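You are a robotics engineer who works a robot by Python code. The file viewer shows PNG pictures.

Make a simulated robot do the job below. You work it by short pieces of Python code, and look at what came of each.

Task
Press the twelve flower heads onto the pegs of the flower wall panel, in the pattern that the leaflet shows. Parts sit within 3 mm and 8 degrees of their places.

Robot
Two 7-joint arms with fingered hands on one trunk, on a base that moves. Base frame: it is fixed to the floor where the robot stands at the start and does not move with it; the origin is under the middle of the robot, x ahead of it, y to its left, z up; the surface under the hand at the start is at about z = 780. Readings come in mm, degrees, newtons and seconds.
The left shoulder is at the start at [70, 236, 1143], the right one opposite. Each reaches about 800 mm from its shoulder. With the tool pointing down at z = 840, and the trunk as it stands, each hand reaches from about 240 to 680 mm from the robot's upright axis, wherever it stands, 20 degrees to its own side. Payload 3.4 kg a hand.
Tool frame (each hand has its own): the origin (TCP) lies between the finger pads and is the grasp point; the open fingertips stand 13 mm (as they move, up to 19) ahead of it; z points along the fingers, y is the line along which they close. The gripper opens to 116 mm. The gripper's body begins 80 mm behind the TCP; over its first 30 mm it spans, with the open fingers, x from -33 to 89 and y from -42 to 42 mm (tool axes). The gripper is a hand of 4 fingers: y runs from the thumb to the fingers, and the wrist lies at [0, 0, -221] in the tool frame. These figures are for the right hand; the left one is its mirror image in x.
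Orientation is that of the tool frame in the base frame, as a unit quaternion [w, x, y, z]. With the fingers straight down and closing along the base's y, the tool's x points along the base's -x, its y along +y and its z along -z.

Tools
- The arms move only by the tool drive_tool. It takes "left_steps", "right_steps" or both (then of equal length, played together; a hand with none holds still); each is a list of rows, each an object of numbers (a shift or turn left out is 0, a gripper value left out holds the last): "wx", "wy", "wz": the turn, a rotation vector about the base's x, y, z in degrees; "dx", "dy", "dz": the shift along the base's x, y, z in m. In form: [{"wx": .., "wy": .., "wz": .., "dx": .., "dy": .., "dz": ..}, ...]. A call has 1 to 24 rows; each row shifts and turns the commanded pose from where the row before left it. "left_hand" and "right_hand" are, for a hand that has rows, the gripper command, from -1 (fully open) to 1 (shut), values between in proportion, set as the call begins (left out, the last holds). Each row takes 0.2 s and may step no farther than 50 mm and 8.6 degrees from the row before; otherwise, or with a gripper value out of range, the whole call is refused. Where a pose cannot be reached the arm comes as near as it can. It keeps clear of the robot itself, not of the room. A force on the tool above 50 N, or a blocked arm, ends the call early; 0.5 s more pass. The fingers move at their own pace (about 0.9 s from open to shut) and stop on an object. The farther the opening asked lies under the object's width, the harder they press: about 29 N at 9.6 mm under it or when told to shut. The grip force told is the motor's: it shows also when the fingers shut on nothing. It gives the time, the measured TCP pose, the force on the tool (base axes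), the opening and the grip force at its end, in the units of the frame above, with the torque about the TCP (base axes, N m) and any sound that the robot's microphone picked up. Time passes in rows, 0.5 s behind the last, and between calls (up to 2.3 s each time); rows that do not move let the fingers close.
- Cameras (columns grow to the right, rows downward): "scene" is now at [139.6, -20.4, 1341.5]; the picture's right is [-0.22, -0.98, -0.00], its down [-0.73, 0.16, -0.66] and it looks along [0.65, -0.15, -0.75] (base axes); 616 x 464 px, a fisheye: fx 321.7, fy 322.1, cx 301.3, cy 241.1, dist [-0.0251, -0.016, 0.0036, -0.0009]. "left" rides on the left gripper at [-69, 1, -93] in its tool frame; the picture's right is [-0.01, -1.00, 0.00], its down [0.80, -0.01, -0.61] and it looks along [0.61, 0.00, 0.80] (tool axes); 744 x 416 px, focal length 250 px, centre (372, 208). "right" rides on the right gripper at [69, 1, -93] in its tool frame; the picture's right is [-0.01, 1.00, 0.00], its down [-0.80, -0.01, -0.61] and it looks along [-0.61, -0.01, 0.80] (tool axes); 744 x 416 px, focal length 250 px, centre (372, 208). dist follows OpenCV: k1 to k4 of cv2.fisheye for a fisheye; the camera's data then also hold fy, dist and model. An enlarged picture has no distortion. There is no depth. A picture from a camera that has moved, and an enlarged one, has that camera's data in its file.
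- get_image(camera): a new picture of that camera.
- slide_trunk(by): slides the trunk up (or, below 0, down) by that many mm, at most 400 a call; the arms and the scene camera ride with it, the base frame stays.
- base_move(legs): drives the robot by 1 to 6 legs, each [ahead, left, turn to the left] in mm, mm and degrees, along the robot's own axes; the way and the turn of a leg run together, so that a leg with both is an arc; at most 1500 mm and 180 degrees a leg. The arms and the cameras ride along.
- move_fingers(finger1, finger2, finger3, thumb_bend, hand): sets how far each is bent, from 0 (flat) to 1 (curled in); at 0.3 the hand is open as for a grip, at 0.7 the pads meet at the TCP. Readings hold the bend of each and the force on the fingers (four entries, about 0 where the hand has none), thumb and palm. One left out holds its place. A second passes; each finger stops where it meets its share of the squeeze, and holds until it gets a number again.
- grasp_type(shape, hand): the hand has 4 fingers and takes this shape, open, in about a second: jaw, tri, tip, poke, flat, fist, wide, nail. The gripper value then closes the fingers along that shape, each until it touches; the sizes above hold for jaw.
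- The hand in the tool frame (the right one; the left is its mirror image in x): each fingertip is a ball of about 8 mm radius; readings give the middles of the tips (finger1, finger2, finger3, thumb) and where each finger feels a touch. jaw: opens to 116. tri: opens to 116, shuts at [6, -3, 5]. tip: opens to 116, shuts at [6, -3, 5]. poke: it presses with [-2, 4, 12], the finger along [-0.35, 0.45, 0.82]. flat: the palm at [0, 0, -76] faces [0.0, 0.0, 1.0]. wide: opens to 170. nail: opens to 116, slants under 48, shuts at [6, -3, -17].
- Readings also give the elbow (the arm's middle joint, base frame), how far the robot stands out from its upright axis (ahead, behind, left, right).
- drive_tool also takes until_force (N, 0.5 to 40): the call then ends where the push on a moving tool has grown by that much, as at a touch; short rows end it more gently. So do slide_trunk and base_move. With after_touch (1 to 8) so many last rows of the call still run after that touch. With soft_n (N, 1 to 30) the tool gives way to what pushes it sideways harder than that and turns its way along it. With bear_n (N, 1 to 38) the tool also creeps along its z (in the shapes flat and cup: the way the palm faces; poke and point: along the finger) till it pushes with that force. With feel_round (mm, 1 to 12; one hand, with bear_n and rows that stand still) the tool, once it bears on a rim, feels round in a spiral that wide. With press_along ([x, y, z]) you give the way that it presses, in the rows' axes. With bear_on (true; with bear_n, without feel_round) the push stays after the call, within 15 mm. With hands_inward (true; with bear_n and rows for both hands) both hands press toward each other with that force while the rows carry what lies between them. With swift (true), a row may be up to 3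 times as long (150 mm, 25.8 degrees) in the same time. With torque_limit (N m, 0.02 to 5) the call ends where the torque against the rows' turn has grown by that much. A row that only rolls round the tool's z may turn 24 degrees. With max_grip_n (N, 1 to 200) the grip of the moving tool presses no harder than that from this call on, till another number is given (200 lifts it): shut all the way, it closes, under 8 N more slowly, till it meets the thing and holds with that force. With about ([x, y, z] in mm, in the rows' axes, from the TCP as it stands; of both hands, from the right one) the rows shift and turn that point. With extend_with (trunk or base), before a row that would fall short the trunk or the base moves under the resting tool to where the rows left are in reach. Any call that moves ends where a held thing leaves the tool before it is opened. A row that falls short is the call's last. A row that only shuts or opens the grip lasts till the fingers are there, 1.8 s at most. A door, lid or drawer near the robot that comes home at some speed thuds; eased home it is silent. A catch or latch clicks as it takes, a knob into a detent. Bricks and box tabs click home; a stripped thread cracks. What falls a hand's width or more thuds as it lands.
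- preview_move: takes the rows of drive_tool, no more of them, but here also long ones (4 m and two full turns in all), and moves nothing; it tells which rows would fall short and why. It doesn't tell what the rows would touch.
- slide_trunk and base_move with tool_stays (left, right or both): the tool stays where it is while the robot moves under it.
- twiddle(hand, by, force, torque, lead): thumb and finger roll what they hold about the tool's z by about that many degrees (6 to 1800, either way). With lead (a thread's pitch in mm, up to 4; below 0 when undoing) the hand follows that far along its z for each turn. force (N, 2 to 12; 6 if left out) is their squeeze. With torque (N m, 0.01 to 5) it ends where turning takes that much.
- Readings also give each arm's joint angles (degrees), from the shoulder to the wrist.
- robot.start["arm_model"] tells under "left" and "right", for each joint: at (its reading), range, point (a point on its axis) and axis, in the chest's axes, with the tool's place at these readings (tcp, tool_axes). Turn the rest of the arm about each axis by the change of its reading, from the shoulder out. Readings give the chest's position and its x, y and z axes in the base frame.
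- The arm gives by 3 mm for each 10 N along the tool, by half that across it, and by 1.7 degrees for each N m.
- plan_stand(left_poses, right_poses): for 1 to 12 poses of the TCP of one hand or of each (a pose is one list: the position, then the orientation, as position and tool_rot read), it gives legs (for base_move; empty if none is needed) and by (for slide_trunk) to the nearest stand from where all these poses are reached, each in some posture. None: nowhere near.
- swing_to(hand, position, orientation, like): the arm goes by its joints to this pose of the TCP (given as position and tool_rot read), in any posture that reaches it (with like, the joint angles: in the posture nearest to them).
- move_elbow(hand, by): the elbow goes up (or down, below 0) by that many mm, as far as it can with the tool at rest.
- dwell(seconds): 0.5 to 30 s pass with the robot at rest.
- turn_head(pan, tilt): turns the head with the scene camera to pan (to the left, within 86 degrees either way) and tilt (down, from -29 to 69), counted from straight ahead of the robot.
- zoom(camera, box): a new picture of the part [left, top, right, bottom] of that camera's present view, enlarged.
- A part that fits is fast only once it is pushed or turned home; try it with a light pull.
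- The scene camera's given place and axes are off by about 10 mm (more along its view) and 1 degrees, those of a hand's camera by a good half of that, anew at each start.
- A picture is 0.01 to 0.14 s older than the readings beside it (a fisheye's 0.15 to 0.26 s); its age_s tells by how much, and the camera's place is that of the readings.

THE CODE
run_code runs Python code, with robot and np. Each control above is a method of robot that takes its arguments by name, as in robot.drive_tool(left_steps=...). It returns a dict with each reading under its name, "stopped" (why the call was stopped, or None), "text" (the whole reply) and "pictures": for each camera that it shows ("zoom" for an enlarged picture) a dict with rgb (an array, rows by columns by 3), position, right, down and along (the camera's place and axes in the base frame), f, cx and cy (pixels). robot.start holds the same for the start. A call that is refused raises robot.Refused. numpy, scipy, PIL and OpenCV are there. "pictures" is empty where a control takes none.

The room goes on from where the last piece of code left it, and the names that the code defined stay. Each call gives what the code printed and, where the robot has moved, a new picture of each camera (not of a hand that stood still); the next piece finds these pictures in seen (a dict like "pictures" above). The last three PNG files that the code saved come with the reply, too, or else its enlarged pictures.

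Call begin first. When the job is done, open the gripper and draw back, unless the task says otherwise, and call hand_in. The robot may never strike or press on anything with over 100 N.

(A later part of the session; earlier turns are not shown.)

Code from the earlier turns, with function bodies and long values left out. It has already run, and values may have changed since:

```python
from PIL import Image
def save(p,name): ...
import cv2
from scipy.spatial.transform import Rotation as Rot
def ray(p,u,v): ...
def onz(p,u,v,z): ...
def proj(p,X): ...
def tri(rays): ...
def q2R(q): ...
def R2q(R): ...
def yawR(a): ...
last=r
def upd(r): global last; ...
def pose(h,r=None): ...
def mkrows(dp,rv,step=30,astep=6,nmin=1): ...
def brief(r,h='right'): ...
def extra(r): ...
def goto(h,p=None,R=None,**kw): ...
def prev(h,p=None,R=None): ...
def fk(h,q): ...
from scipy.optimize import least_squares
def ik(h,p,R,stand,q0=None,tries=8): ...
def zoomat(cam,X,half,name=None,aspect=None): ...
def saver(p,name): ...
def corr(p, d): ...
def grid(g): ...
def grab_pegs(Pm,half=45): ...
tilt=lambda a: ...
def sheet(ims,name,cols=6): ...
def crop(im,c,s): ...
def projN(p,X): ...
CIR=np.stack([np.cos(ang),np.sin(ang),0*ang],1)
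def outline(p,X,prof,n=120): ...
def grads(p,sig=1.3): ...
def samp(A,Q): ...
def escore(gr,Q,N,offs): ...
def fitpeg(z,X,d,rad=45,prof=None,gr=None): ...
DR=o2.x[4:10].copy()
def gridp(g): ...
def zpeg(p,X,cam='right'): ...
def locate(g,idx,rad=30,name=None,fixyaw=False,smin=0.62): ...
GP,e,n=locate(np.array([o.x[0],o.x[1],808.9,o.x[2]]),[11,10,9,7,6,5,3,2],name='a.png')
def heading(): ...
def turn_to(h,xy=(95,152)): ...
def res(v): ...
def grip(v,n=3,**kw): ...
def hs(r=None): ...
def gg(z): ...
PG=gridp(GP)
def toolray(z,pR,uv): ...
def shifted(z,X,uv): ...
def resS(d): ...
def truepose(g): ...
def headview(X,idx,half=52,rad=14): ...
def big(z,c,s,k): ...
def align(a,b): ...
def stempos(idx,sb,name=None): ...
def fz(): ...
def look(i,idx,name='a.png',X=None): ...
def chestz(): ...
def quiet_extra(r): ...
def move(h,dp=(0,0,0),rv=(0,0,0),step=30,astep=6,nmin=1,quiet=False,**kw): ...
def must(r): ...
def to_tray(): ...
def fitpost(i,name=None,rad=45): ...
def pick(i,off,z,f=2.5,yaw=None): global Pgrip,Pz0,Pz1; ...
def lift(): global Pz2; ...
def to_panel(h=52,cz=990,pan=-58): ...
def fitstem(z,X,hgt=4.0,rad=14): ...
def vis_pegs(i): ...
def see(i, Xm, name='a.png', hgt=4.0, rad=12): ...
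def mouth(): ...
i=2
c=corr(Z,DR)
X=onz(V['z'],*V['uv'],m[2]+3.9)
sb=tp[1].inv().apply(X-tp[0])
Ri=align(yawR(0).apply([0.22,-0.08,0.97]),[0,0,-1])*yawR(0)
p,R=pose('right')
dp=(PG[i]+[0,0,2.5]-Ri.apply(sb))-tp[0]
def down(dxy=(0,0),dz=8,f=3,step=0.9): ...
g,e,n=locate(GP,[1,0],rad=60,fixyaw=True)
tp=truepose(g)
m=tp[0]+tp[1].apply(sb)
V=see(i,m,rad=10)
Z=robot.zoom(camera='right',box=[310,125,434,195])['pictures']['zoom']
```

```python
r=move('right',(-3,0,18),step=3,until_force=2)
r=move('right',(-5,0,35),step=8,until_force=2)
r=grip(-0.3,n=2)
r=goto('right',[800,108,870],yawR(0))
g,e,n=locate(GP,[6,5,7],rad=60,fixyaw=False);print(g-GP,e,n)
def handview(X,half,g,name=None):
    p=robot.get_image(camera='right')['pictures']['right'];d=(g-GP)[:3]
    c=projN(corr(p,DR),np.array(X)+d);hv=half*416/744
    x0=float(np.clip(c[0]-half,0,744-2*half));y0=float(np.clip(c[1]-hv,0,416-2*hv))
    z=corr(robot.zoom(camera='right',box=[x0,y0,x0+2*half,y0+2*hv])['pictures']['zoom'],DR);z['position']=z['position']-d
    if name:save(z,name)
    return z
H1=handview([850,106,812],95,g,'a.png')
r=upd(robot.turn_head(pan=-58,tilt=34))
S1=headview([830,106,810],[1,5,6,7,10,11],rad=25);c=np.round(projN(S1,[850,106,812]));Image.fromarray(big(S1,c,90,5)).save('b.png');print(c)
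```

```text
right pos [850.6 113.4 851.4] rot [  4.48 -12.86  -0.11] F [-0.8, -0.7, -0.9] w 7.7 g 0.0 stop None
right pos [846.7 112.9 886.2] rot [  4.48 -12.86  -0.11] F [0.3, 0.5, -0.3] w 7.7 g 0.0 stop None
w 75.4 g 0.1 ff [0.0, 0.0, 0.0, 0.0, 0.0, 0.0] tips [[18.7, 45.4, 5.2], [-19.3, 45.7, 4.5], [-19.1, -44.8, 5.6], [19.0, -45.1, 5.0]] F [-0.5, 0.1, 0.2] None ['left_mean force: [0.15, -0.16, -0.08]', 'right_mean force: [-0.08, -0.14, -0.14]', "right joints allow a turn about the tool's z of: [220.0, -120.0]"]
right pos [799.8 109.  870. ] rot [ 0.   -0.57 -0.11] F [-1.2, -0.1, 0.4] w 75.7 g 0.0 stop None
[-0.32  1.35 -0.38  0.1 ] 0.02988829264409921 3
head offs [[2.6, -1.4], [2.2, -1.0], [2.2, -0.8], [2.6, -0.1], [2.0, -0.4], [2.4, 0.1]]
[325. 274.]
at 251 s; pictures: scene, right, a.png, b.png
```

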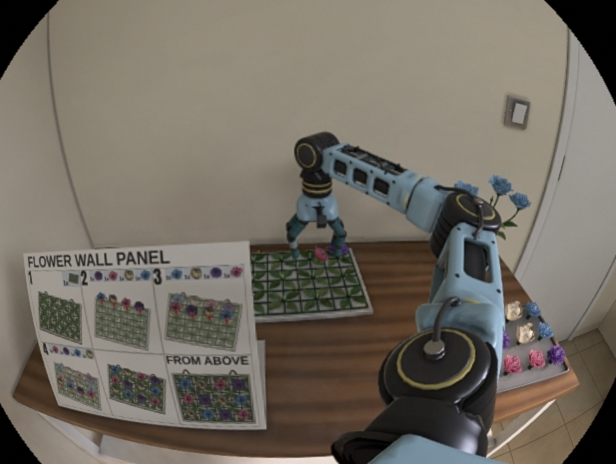

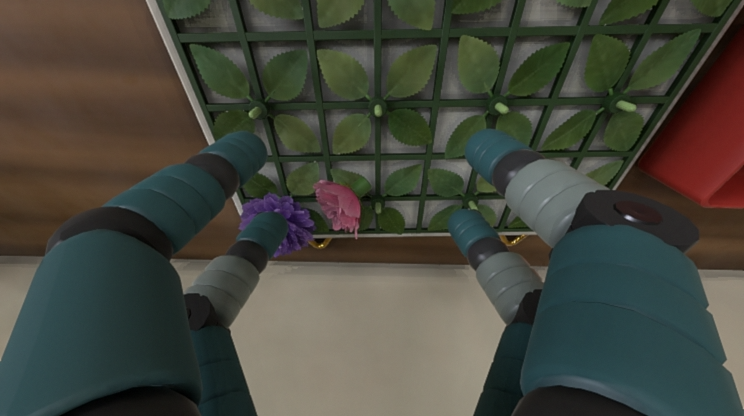

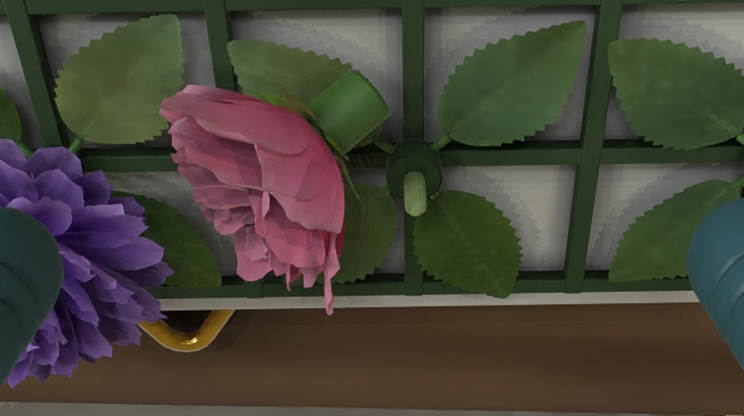

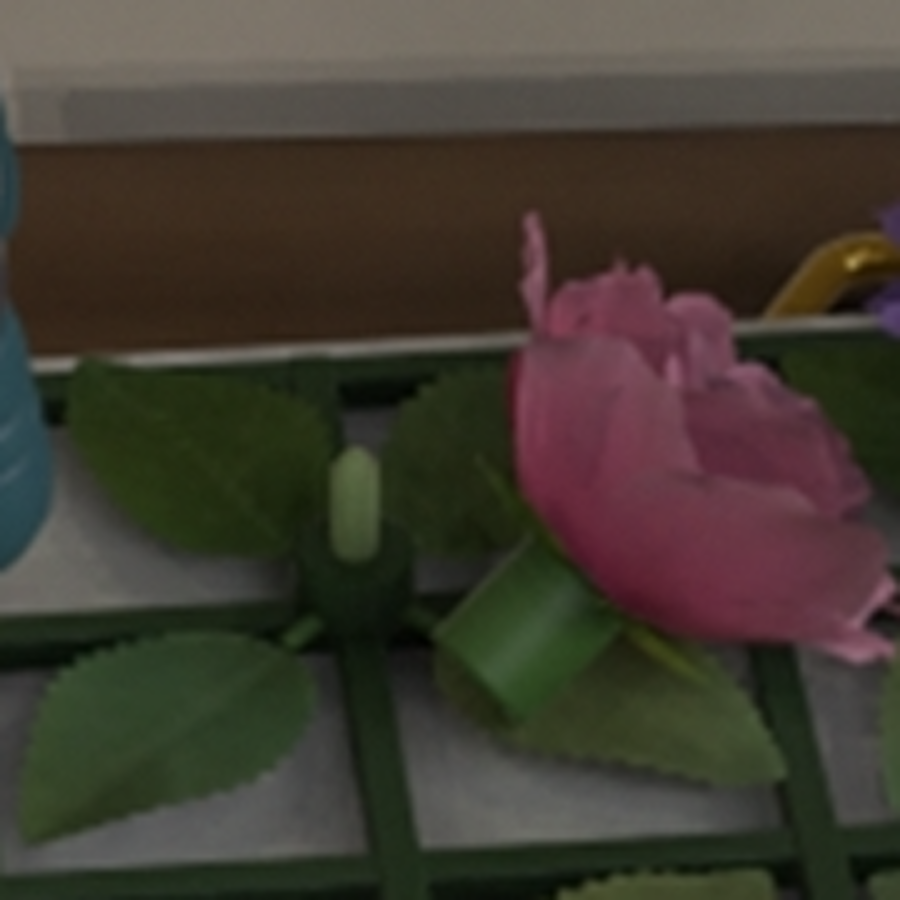

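```python
mo,e=tri([ray(H1,372,91),ray(S1,329.4,319.2)]);so,e2=tri([ray(H1,325,127),ray(S1,350.4,300.6)]);print(mo,e,so,e2,so-mo)
r=goto('right',[780,100,900],yawR(-70))
g,e,n=locate(GP,[5,6,1,9],rad=60);print(g-GP,e,n)
H2=handview([848,92,808],80,g,'a.png')
r=upd(robot.grasp_type(shape='poke',hand='right'));print(r['right_fingertips'],r['right_bend'],r['right_width'])
p,R=pose('right');Z=zoomat('scene',p+[0,0,30],55,'b.png')
```

```text
[831.63 106.37 801.87] [np.float64(0.0411676423457162), np.float64(0.04116764234568112)] [834.13  97.81 809.13] [np.float64(0.49849078734210195), np.float64(0.49849078734213015)] [ 2.5  -8.55  7.27]
right pos [779.6  98.5 900.4] rot [  0.     0.37 -70.05] F [-0.5, 0.2, -0.2] w 75.7 g 0.1 stop None
peg 5 weak 0.0
peg 9 weak 0.0
[-0.37  2.14  0.09 -0.1 ] 0.0005363881459612856 2
[[19.0, 11.8, -16.7], [-19.7, 12.5, -16.9], [-19.2, -11.9, -16.0], [2.6, 4.1, 5.5]] [0.73, 0.73, 0.73, 0.22] 0.0
at 256 s; pictures: scene, right, a.png, b.png
```

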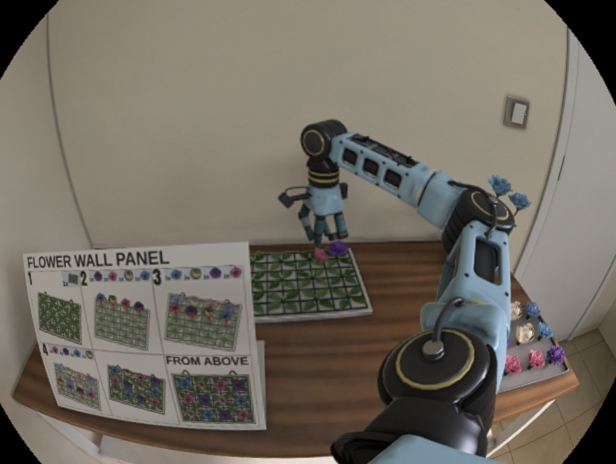

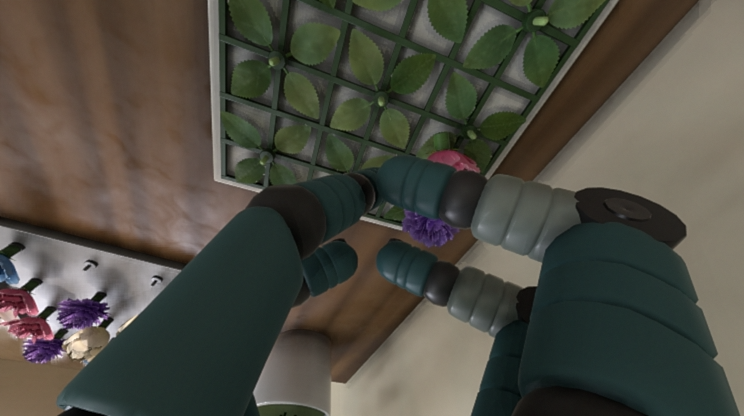

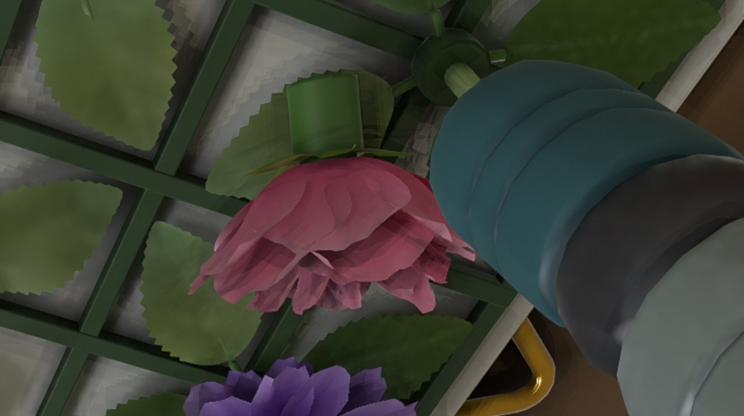

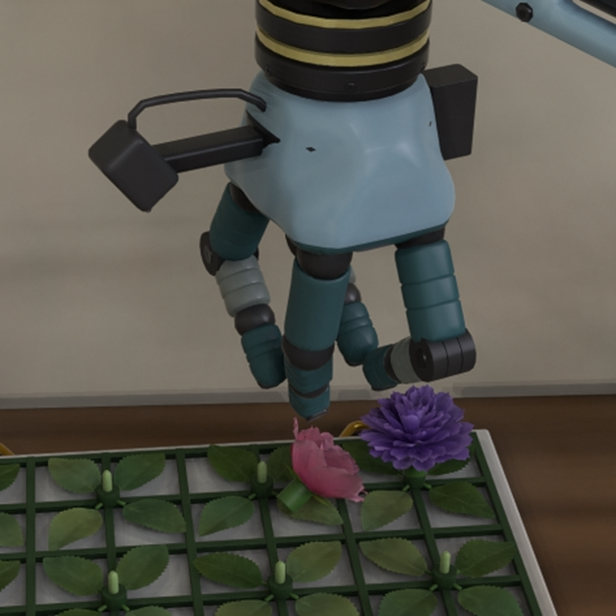

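```python
mo,e=tri([ray(H1,372,91),ray(S1,329.4,319.2),ray(H2,322,79)]);so,e2=tri([ray(H1,325,127),ray(S1,350.4,300.6),ray(H2,328,157)]);print(mo,np.round(e,2),so,np.round(e2,2),(so-mo)/np.linalg.norm(so-mo))
r=goto('right',[740,70,910],yawR(-30))
ims=[]
def shot():
    p,R=pose('right');ims.append(np.asarray(zoomat('scene',p+[0,0,30],55)['rgb']).astype(np.uint8)[:616,:616])
r=upd(robot.grasp_type(shape='tip',hand='right'));print('tip',r['right_fingertips'],r['right_bend'])
r=upd(robot.drive_tool(right_steps=[{}],right_hand=0.65));print('tip .65',r['right_width'],r['right_fingertips'],r['right_bend']);shot()
r=upd(robot.grasp_type(shape='nail',hand='right'))
r=upd(robot.drive_tool(right_steps=[{}],right_hand=0.65));print('nail .65',r['right_width'],r['right_fingertips'],r['right_bend']);shot()
r=upd(robot.grasp_type(shape='jaw',hand='right'))
r=upd(robot.move_fingers(finger1=0.0,thumb_bend=0.0,finger2=0.63,finger3=0.63,hand='right'));print('f1,th 0',r['right_fingertips'],r['right_bend']);shot()
r=upd(robot.move_fingers(finger1=1.0,thumb_bend=0.3,hand='right'));print('f1 1',r['right_fingertips'],r['right_bend']);shot()
r=upd(robot.grasp_type(shape='jaw',hand='right'))
sheet([cv2.resize(m,(616,616)) for m in ims],'a.png',2)
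```

```text
[832.52 106.38 800.96] [0.27 0.24 0.24] [836.72  97.4  806.83] [1.03 0.53 0.66] [ 0.36 -0.78  0.51]
right pos [738.3  71.6 909.9] rot [  0.12  -0.12 -29.91] F [0.1, 1.0, 0.2] w 0.0 g 0.0 stop None
tip [[19.2, 64.2, 4.7], [-19.4, 64.1, 4.4], [-18.8, -64.2, 4.7], [16.7, -62.3, 5.4]] [0.31, 0.31, 0.31, 0.3]
tip .65 20.6 [[19.0, 18.1, 4.3], [-19.6, 18.4, 4.5], [-18.5, -17.4, 4.6], [19.0, -17.0, 3.8]] [0.63, 0.63, 0.63, 0.63]
nail .65 20.3 [[19.2, 19.6, -16.7], [-19.2, 19.0, -17.3], [-18.9, -18.5, -16.8], [18.3, -18.0, -17.0]] [0.68, 0.68, 0.68, 0.48]
f1,th 0 [[18.8, 74.4, 2.0], [-19.4, 55.7, 7.0], [-18.8, -56.5, 8.3], [19.0, -80.4, -2.6]] [0.21, 0.37, 0.37, 0.14]
f1 1 [[19.2, 67.7, 4.7], [-19.6, 46.6, 8.1], [-19.0, -45.8, 8.6], [19.0, -69.0, 2.9]] [0.28, 0.44, 0.44, 0.3]
at 269 s; pictures: scene, right, a.png
```

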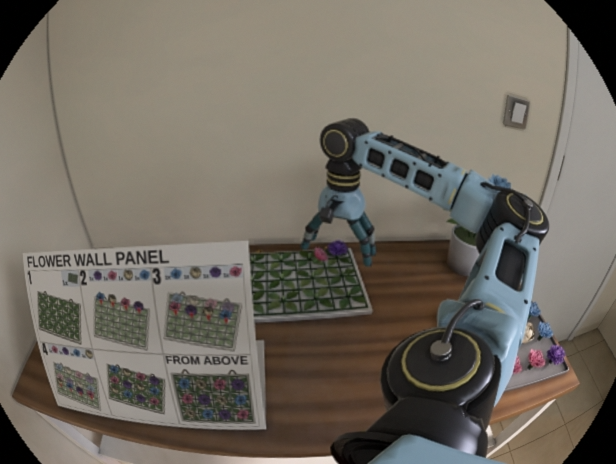

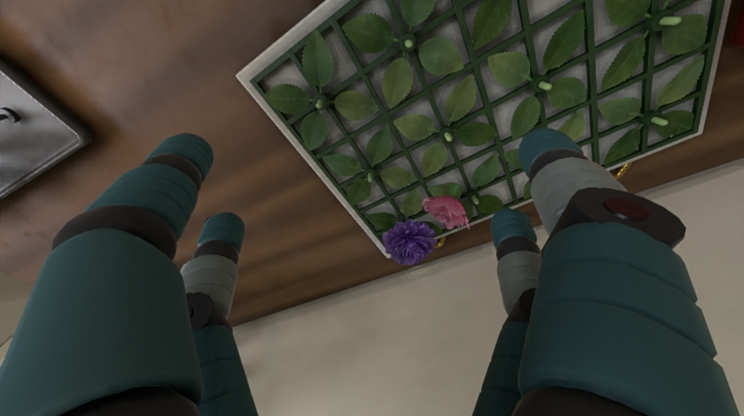

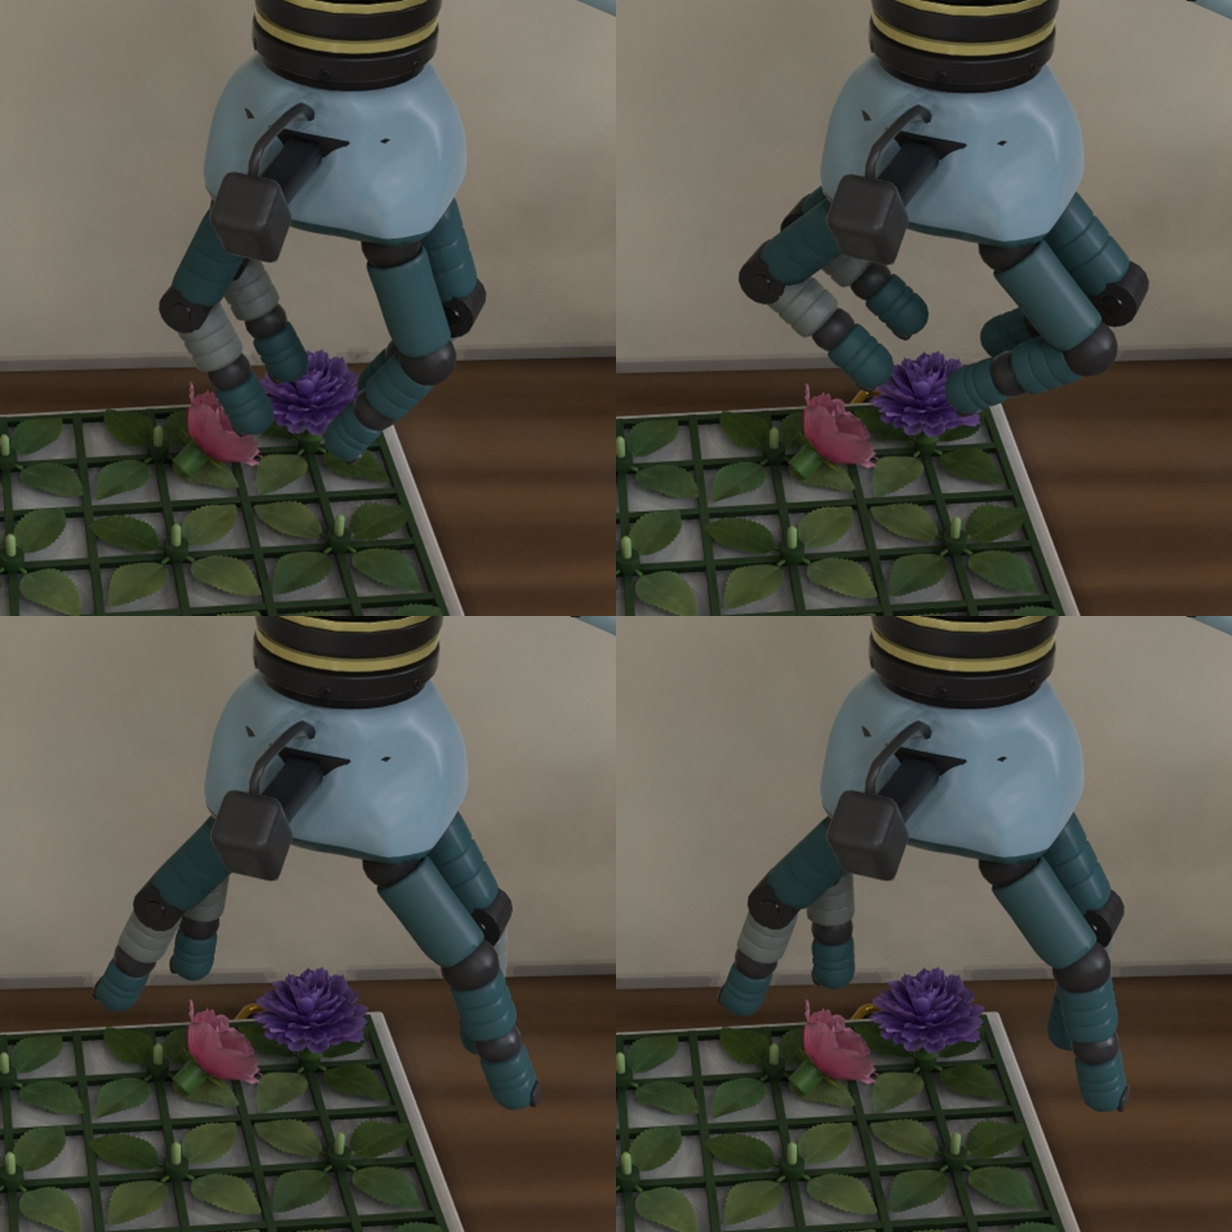

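```python
r=grip(-1,n=2,max_grip_n=10)
must(goto('right',[818,101,865],yawR(-90),step=20,quiet=True))
r=must(goto('right',[818,101,826.5],yawR(-90),step=6,until_force=2.5));print(r['right_finger forces'])
r=move('right',(-45,0,0),step=3,until_force=3);print(r['right_finger forces'])
S1=headview([810,100,810],[1,5,6,7,10,11],rad=25);save(S1,'a.png')
```

```text
w 115.3 g 0.1 ff [0.1, 0.0, 0.0, 0.1, 0.0, 0.0] tips [[19.6, 66.7, 5.2], [-19.2, 66.3, 5.5], [-18.5, -64.7, 3.8], [19.2, -65.5, 4.8]] F [-0.3, -0.2, -0.1] None ['left_mean force: [-0.07, -0.26, 0.18]', 'right_mean force: [0.15, 0.38, -0.15]', "right joints allow a turn about the tool's z of: [180.0, -160.0]"]
right pos [820.3 101.  827.8] rot [ -0.25  -0.13 -90.  ] F [-0.5, 0.9, -0.6] w 115.3 g 0.0 stop None
[0.0, 0.0, 0.1, 0.1, 0.0, 0.0]
right pos [774.6 100.5 827.3] rot [ -0.25  -0.13 -89.84] F [0.2, 0.0, 0.5] w 115.3 g 0.1 stop None
[0.1, 0.0, 0.1, 0.0, 0.1, 0.1]
head offs [[0.1, 0.1], [-0.4, 0.1], [-0.3, 0.9], [-0.6, 1.1]]
at 278 s; pictures: scene, right, a.png
```

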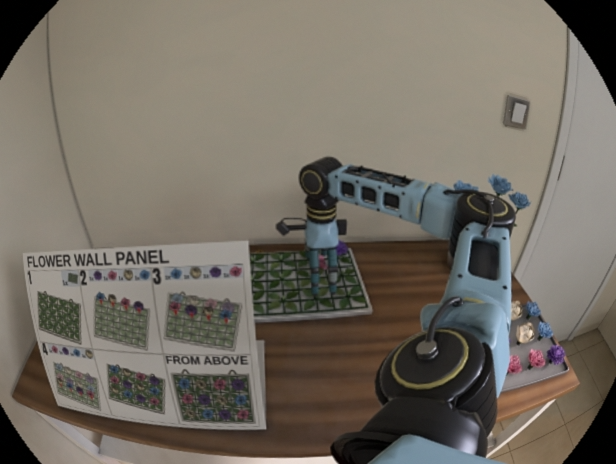

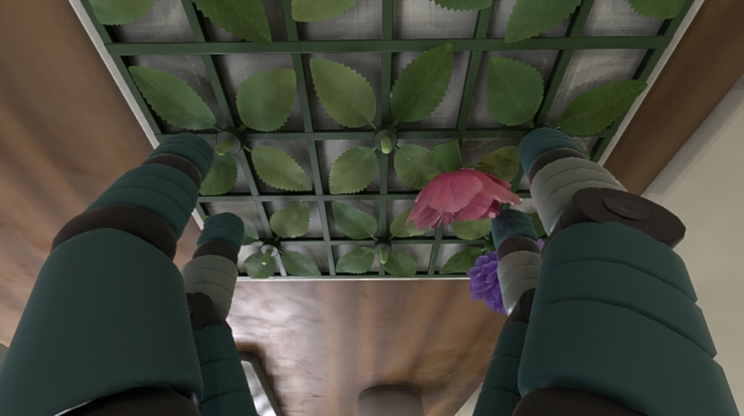

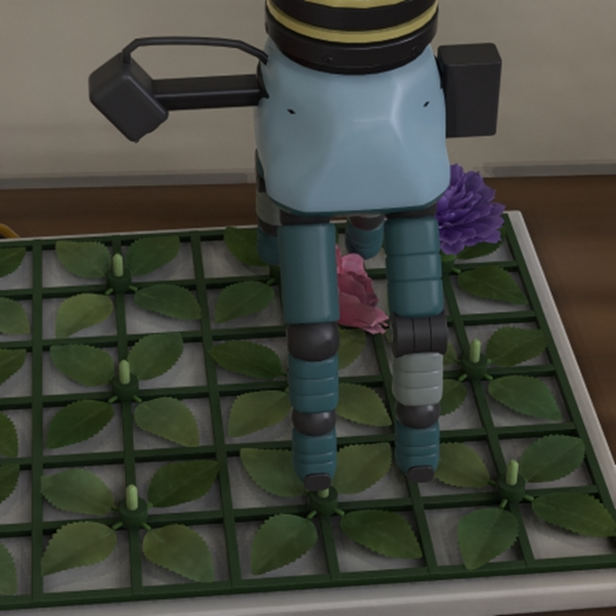

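```python
r=move('right',(-62,-3,-1),step=3,until_force=3);print(r['right_finger forces'])
r=move('right',(5,0,0),step=5,quiet=True);r=move('right',(0,0,45),step=10)
r=goto('right',[745,95,880],yawR(-90))
g,e,n=locate(GP,[10,6,2],rad=60);print(g-GP,e,n)
H1=handview([750,85,808],90,g,'a.png')
```

```text
["stopped in row 21 (right hand): the force on the tool changed by as much as was asked; the commanded pose now lies on the row's line, as far along as the tool got"]
right pos [714.9  98.8 827.3] rot [  0.    -0.25 -89.84] F [0.3, 1.7, 2.4] w 115.3 g 0.1 stop stopped in row 21 (right hand): the force on the tool changed by as much as was asked; the commanded pose now lies on the row's line, as far along as the tool got
[3.1, 1.3, 0.0, 0.0, 0.0, 0.0]
right pos [718.8  97.9 871.1] rot [  0.25   0.25 -89.84] F [0.1, -0.4, 0.4] w 115.7 g 0.0 stop None
right pos [744.8  93.4 879.8] rot [ -0.38   0.   -89.84] F [0.4, -0.4, -0.3] w 115.7 g 0.0 stop None
peg 10 weak 0.27
peg 6 weak 0.35
peg 2 weak 0.23
[0. 0. 0. 0.] 99 0
at 286 s; pictures: scene, right, a.png
```

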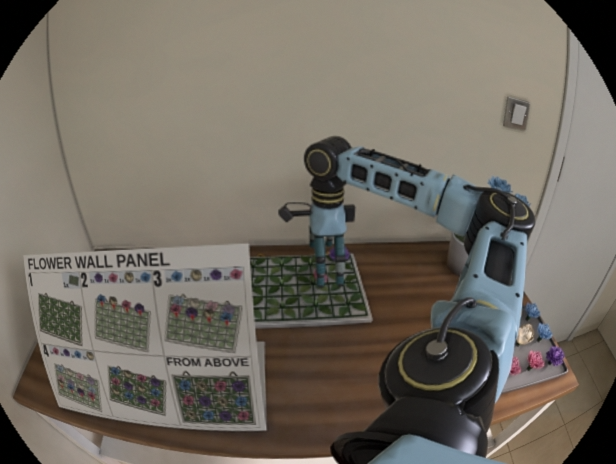

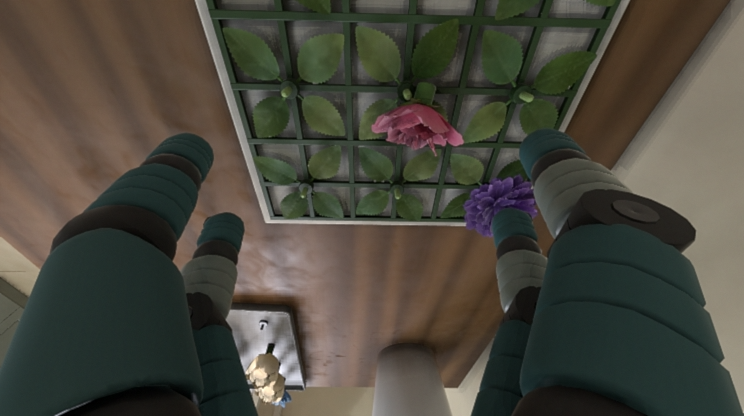

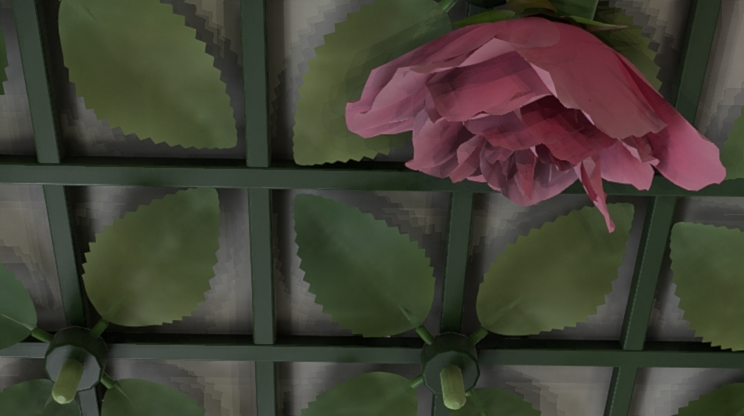

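```python
def relocate(pts,idx,name=None):
    global GP,PG
    c=corr(robot.get_image(camera='right')['pictures']['right'],DR)
    o=least_squares(lambda v:np.concatenate([projN(c,gridp([v[0],v[1],804.3,v[2]])[i])-uv for i,uv in pts.items()]),[GP[0],GP[1],GP[3]])
    g,e,n=locate(np.array([o.x[0],o.x[1],809.1,o.x[2]]),idx,rad=45,name=name);print('panel',g,e,n,'shift',g-GP)
    GP=g.copy();PG=gridp(GP)
relocate({10:(288,91),6:(407,94),2:(527,96),11:(303,191),7:(397,193)},[10,6,2,11,7],'b.png')
OFF=np.zeros(3);g=GP.copy()
H1=handview([772,95,808],80,g,'a.png')
print(PG[[2,3,6,7]])
print(onz(corr(seen['right'],DR),426,86,801),onz(corr(seen['right'],DR),374,128,817),onz(corr(seen['right'],DR),462,142,817))
```

```text
panel [768.46 152.63 809.28  -1.99] 0.00837358824886337 5 shift [-14.98   3.73   0.02  -1.87]
[[837.21 115.23 809.28]
 [834.78  45.27 809.28]
 [767.25 117.65 809.28]
 [764.82  47.7  809.28]]
[778.06 121.42 801.  ] [747.49 102.92 817.  ] [800.04  93.63 817.  ]
at 286 s; pictures: b.png, a.png
```

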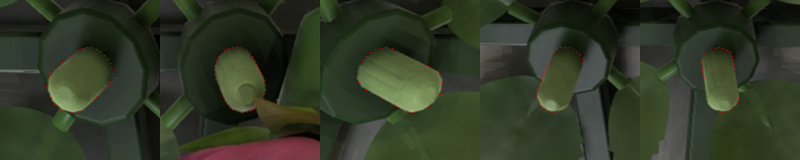

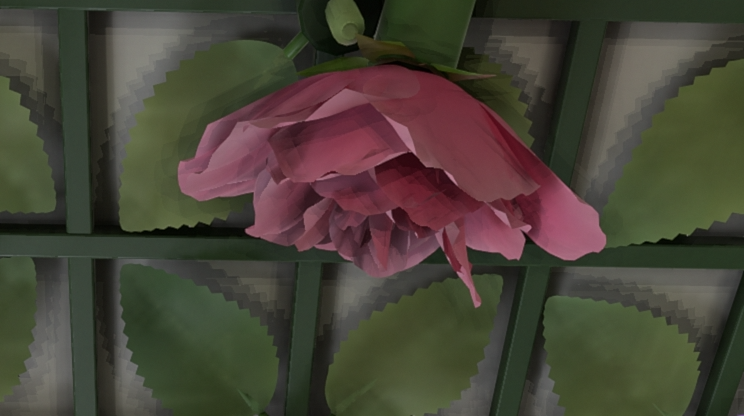

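```python
must(goto('right',[795,123,860],yawR(-90),step=20,quiet=True))
r=must(goto('right',[795,123,824],yawR(-90),step=6,until_force=2.5));print(r['right_finger forces'])
r=move('right',(34,0,0),step=2.5,until_force=2);print(r['right_finger forces'])
r=move('right',(-6,0,0),step=6,quiet=True);r=move('right',(0,0,45),step=10,quiet=True)
r=goto('right',[795,125,875],yawR(-90))
g,e,n=locate(GP,[10,6,2],rad=60);print(g-GP,e,n)
H1=handview([795,105,806],80,g,'a.png')
```

```text
right pos [794.5 122.7 823.2] rot [  0.38  -0.25 -90.49] F [-0.8, 0.4, 0.0] w 115.7 g 0.0 stop None
[0.1, 0.0, 0.0, 0.0, 0.0, 0.0]
right pos [828.5 122.3 822.9] rot [  0.38  -0.13 -90.49] F [0.5, -0.1, -0.1] w 115.7 g 0.1 stop None
[0.0, 0.0, 0.0, 0.0, 0.1, 0.0]
right pos [795.3 126.9 874.6] rot [  0.51  -0.25 -89.84] F [0.4, 0.0, -0.3] w 115.7 g 0.0 stop None
peg 10 weak 0.47
[-0.53 -0.11  0.14  0.07] 0.0010648513227606469 2
at 296 s; pictures: scene, right, a.png
```

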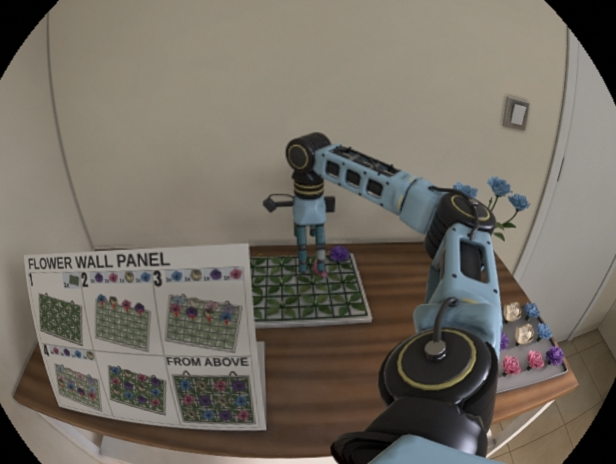

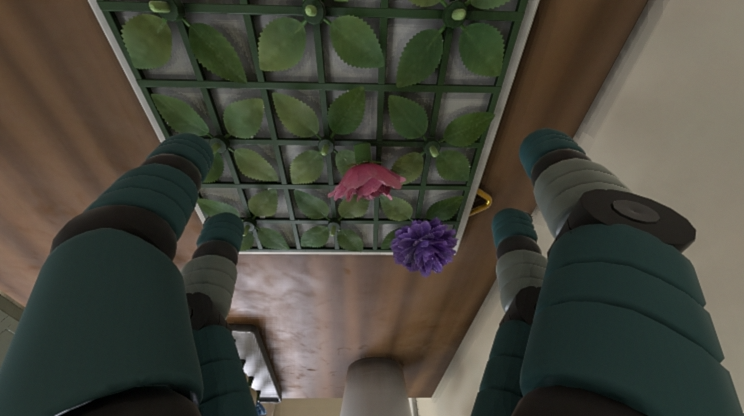

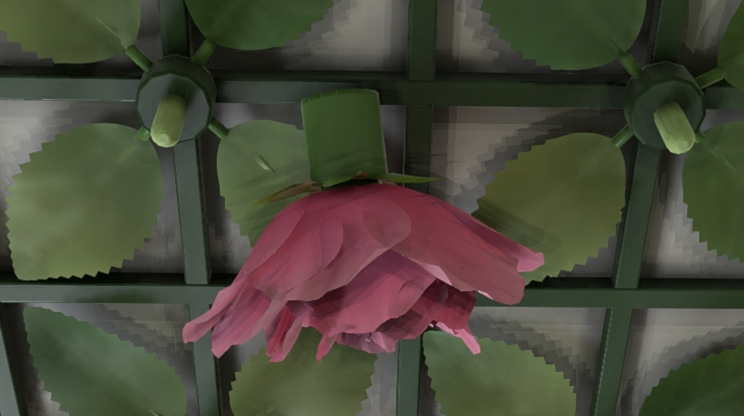

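```python
print(onz(H1,341,99,801),onz(H1,184,335,817),onz(H1,543,262,817))
ex=onz(H1,184,335,817)
must(goto('right',[ex[0]-16+66,ex[1]+4+19,855],yawR(-90),step=20,quiet=True))
r=must(goto('right',[ex[0]-16+66,ex[1]+4+19,823],yawR(-90),step=6,until_force=2.5));print(r['right_finger forces'])
r=move('right',(22,0,0),step=2.5,until_force=2);print(r['right_finger forces'])
r=move('right',(-6,0,0),step=6,quiet=True);r=move('right',(0,0,45),step=10,quiet=True)
r=goto('right',[800,135,875],yawR(-90))
g,e,n=locate(GP,[6,2,5],rad=60);print(g-GP,e,n)
H1=handview([802,105,806],80,g,'a.png')
```

```text
[790.99 119.36 801.  ] [767.88  91.19 817.  ] [818.27 102.18 817.  ]
right pos [818.  113.7 821.7] rot [ -0.38  -0.38 -89.84] F [-0.3, -0.5, -0.8] w 115.7 g 0.0 stop None
[0.0, 0.1, 0.0, 0.0, 0.0, 0.0]
right pos [839.4 113.9 823.8] rot [ -0.38  -0.25 -90.  ] F [0.1, 0.7, -0.4] w 115.7 g 0.1 stop None
[0.0, 0.0, 0.0, 0.0, 0.0, 0.1]
right pos [798.7 134.7 874.6] rot [  0.     0.   -89.84] F [0.1, -0.2, -0.5] w 115.7 g 0.1 stop None
[-0.19 -0.05 -0.17  0.1 ] 0.03225728828644052 3
at 304 s; pictures: scene, right, a.png
```

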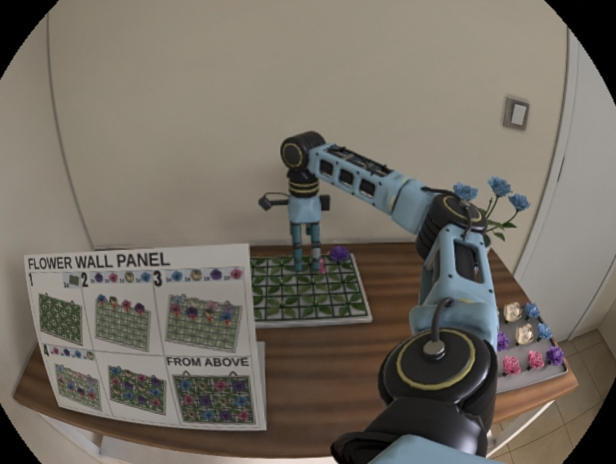

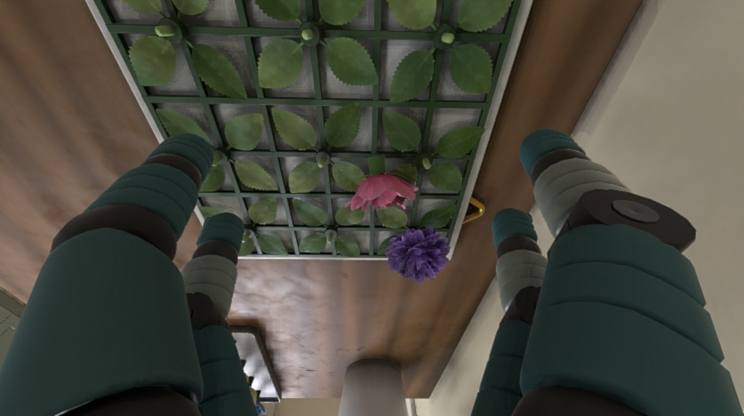

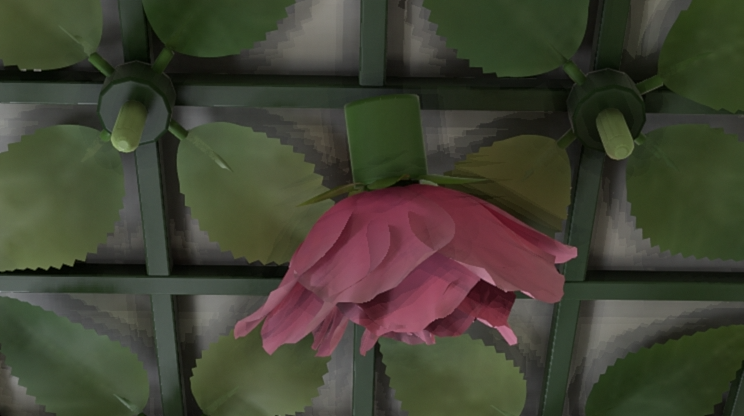

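```python
mo=onz(H1,384,103,801);so=onz(H1,392,180,807.2);a=(so-mo)/np.linalg.norm(so-mo);print(mo,so,a,np.linalg.norm(so-mo),np.degrees(np.arctan2(a[1],a[0])))
PSI=180+np.degrees(np.arctan2(a[1],a[0]));print(PSI)
pin=mo+6.5*a;Rg=yawR(PSI);tcp=pin-Rg.apply([-19,0,5]);print(pin,tcp)
must(goto('right',[790,100,885],yawR(0),quiet=True,astep=8))
r=must(goto('right',[tcp[0],tcp[1],870],Rg,astep=8));print(r['right_joint angles'],r['right_elbow'],extra(r))
r=grip(0.38,n=1,max_grip_n=10)
r=upd(robot.move_fingers(finger1=0.575,thumb_bend=0.575,finger2=0.628,finger3=0.628,hand='right'));hs();print(r['right_bend'])
def Rins(D,el=31):
    D=np.array([np.cos(np.radians(D)),np.sin(np.radians(D)),0]);c,s=np.cos(np.radians(el)),np.sin(np.radians(el));up=np.array([0,0,1.])
    x=s*D+c*up;z=c*D-s*up;return Rot.from_matrix(np.array([x,np.cross(z,x),z]).T)
st=(*last['robot x, y, heading'],chestz())
for D in (-60,-30,0,20):
    Rr_=Rins(D);t=PG[2]+[0,0,2]-Rr_.apply([-19,0,5])
    q,e=ik('right',t,Rr_,st,np.array(last['right_joint angles']),tries=1);a_,B_,pts=fk('right',q)
    Rb=Rot.from_euler('z',st[2],degrees=True).as_matrix();W=lambda p:(Rb@p+np.array([st[0],st[1],st[3]])).round(0)
    print(D,q.round(0),round(e,1),'elbow',W(pts[3]),'wrist',W(pts[5]))
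S1=headview([810,100,810],[1,5,6,7,10,11],rad=25);save(S1,'a.png')
```

```text
[803.94 119.53 801.  ] [804.95 110.36 807.2 ] [ 0.09 -0.82  0.56] 11.107568088760427 -83.73049008355467
96.26950991644533
[804.53 114.16 804.63] [806.6   95.28 809.63]
right pos [805.3  96.5 872. ] rot [ 0.26 -0.   96.16] F [0.4, -0.6, 0.1] w 115.7 g 0.1 stop None
[58.4, 90.5, -51.4, 79.0, 89.1, -96.9, -145.0] [558.2, -80.5, 1057.7] ["right joints allow a turn about the tool's z of: [310.0, -20.0]"]
w 35.8 g 0.1 ff [0.0, 0.0, 0.0, 0.1, 0.1, 0.0] tips [[18.7, 24.5, 5.0], [-19.5, 25.3, 5.1], [-19.0, -25.1, 4.5], [18.9, -25.7, 4.1]] F [0.8, -0.7, 0.5] None ['left_mean force: [0.03, 0.01, 0.18]', 'right_mean force: [0.07, -0.16, 0.0]', "right joints allow a turn about the tool's z of: [310.0, -20.0]"]
w 38.3 g 0.1 ff [0.1, 0.0, 0.0, 0.0, 0.0, 0.0] tips [[19.8, 26.3, 5.1], [-17.9, 20.5, 4.7], [-18.6, -19.9, 4.5], [19.1, -26.9, 3.8]] touch None
[0.57, 0.62, 0.62, 0.57]
-60 [  87.   66. -106.   79.   45. -107. -145.] 0.0 elbow [ 594.   24. 1040.] wrist [743. 272. 944.]
-30 [  62.   85.  -80.  105.   26.  -92. -159.] 0.0 elbow [ 565.  -64. 1036.] wrist [676. 205. 944.]
0 [  18.  109.  -52.  117.   18.  -55. -155.] 0.0 elbow [ 531. -102. 1124.] wrist [651. 113. 944.]
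20 [  15.  119.  -59.  115.   -8.  -30. -137.] 0.0 elbow [ 514. -101. 1163.] wrist [662.  50. 944.]
head offs [[5.9, -0.8], [5.9, -0.8], [5.6, -0.6], [5.8, -0.2], [6.3, -0.8], [6.1, -0.6]]
at 313 s; pictures: scene, right, a.png
```

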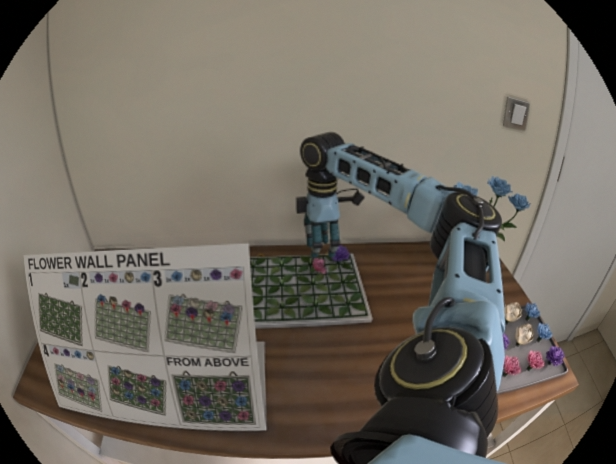

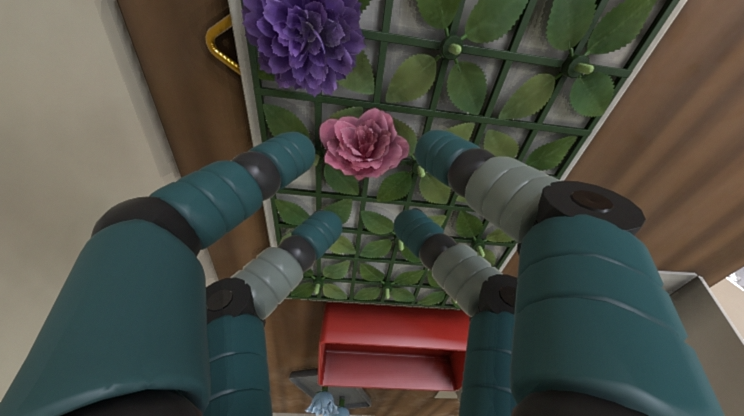

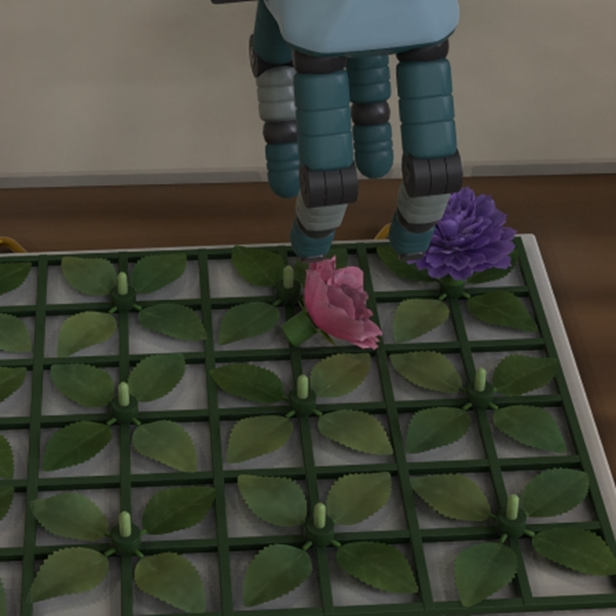

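```python
g,e,n=locate(GP,[7,11],rad=60,fixyaw=True);print(g-GP,e,n);OFF=(g-GP)[:3]
print(tri([ray(H1,384,103),ray(S1,291,332)]))
t=tcp+OFF
r=must(goto('right',[t[0],t[1]+2,845],Rg,step=10,until_force=2.5,quiet=True))
r=goto('right',[t[0],t[1]+1,811.5],Rg,step=3,until_force=2.5);hs()
S1=headview([810,100,810],[1,5,6,7,10,11],rad=25);c=np.round(projN(S1,[805,105,812]));Image.fromarray(big(S1,c,90,5)).save('b.png')
save(fz(),'a.png')
```

```text
[ 1.17 -0.98 -0.6   0.01] 0.014346910900785954 2
(array([804.12, 118.69, 800.77]), [np.float64(0.6709933420823392), np.float64(0.6709933420824652)])
right pos [807.1  95.6 814.4] rot [ 0.26  0.26 96.16] F [0.5, 0.2, -0.4] w 38.3 g 0.1 stop None
w 38.3 g 0.1 ff [0.1, 0.0, 0.0, 0.0, 0.1, 0.0] tips [[19.8, 26.3, 5.1], [-17.9, 20.5, 4.7], [-18.6, -19.1, 5.3], [19.1, -26.9, 3.8]] touch None
head offs [[5.8, -0.8], [5.9, -0.8], [5.6, -0.4], [5.9, -0.1], [6.1, -0.8], [6.1, -0.4]]
at 317 s; pictures: scene, right, b.png, a.png
```

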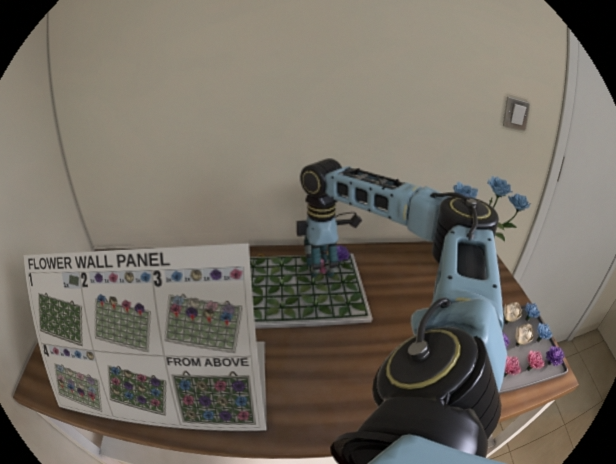

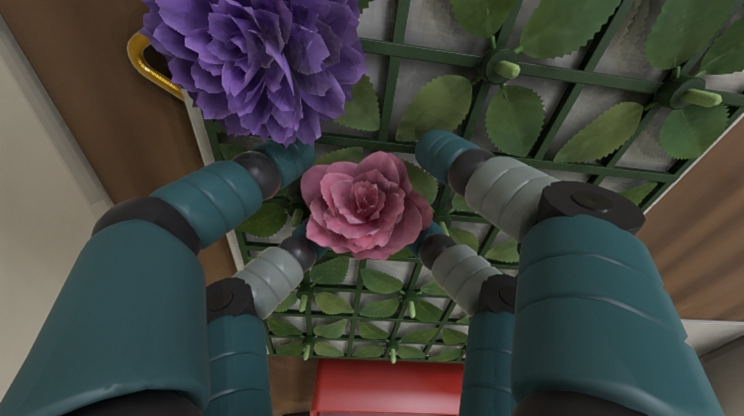

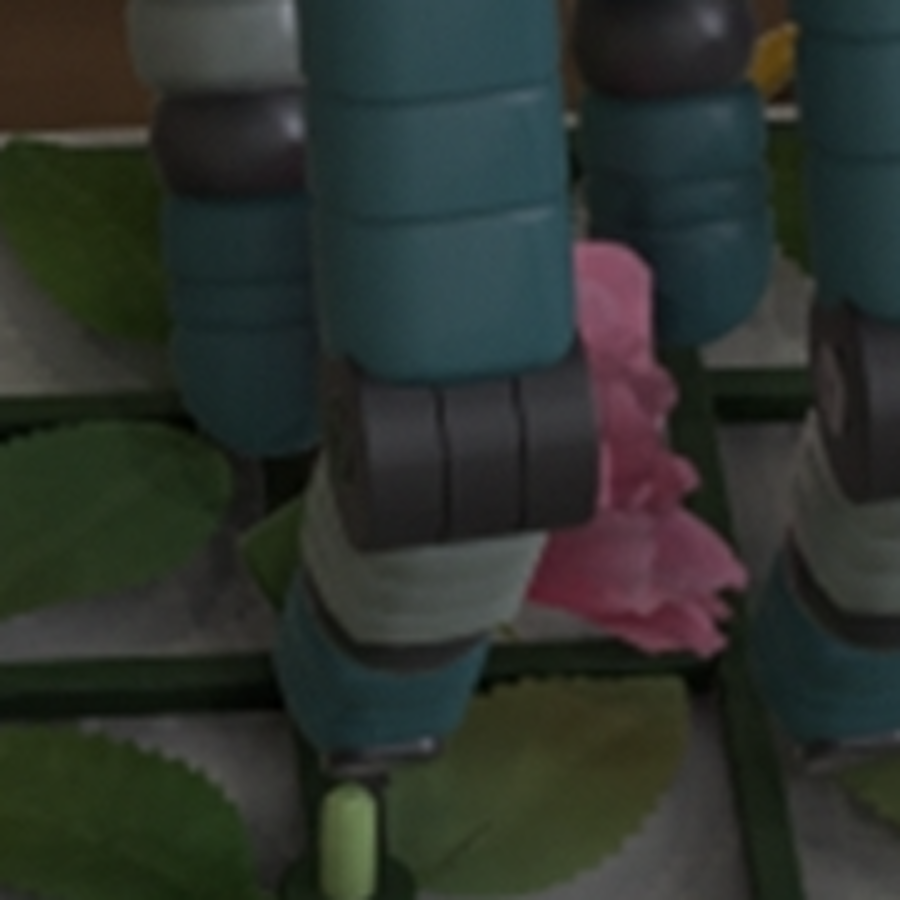

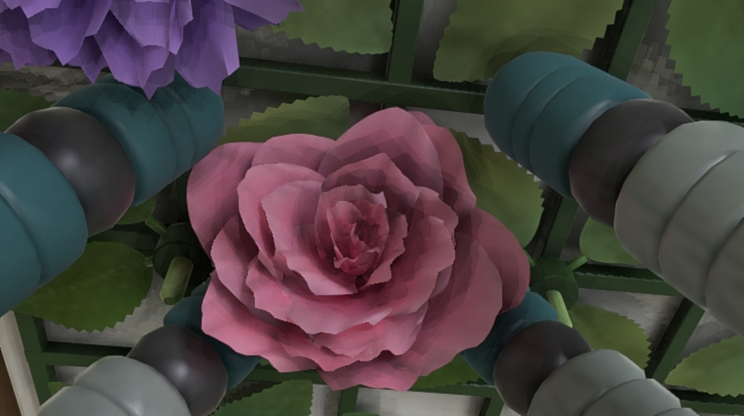

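```python
g,e,n=locate(GP,[7,11],rad=60,fixyaw=True);tp=truepose(g);print(g-GP,e,n,'pinch at',tp[0]+tp[1].apply([-19,0,5]),'want',pin)
d=pin-(tp[0]+tp[1].apply([-19,0,5]))
rows=[dict(dx=d[0]/1000,dy=(d[1]-0.3)/1000)]+[dict(dz=-0.0008)]*9
r=upd(robot.drive_tool(right_steps=rows,until_force=2.5));brief(r);hs()
g,e,n=locate(GP,[7,11],rad=60,fixyaw=True);tp=truepose(g);print(g-GP,e,n,'pinch at',tp[0]+tp[1].apply([-19,0,5]),'want',pin)
save(fz(),'a.png')
```

```text
[ 1.29 -2.55 -0.65  0.06] 0.06163349932314702 2 pinch at [803.74 117.04 810.05] want [804.53 114.16 804.63]
right pos [808.2  94.1 812.8] rot [ 0.26  0.13 96.08] F [-0.7, 0.0, 1.1] w 38.5 g 1.0 stop stopped in row 7 (right hand): the force on the tool changed by as much as was asked; the commanded pose now lies on the row's line, as far along as the tool got
w 38.5 g 1.0 ff [0.0, 0.1, 1.2, 0.1, 0.0, 0.0] tips [[19.8, 26.3, 5.1], [-17.9, 20.5, 4.7], [-19.2, -20.3, 4.8], [19.1, -26.9, 3.8]] touch [None, None, [-17.9, -21.0, 14.2], None]
[ 1.15 -1.5  -1.38  0.04] 0.04401440495008535 2 pinch at [805.01 114.5  809.21] want [804.53 114.16 804.63]
at 319 s; pictures: scene, a.png
```

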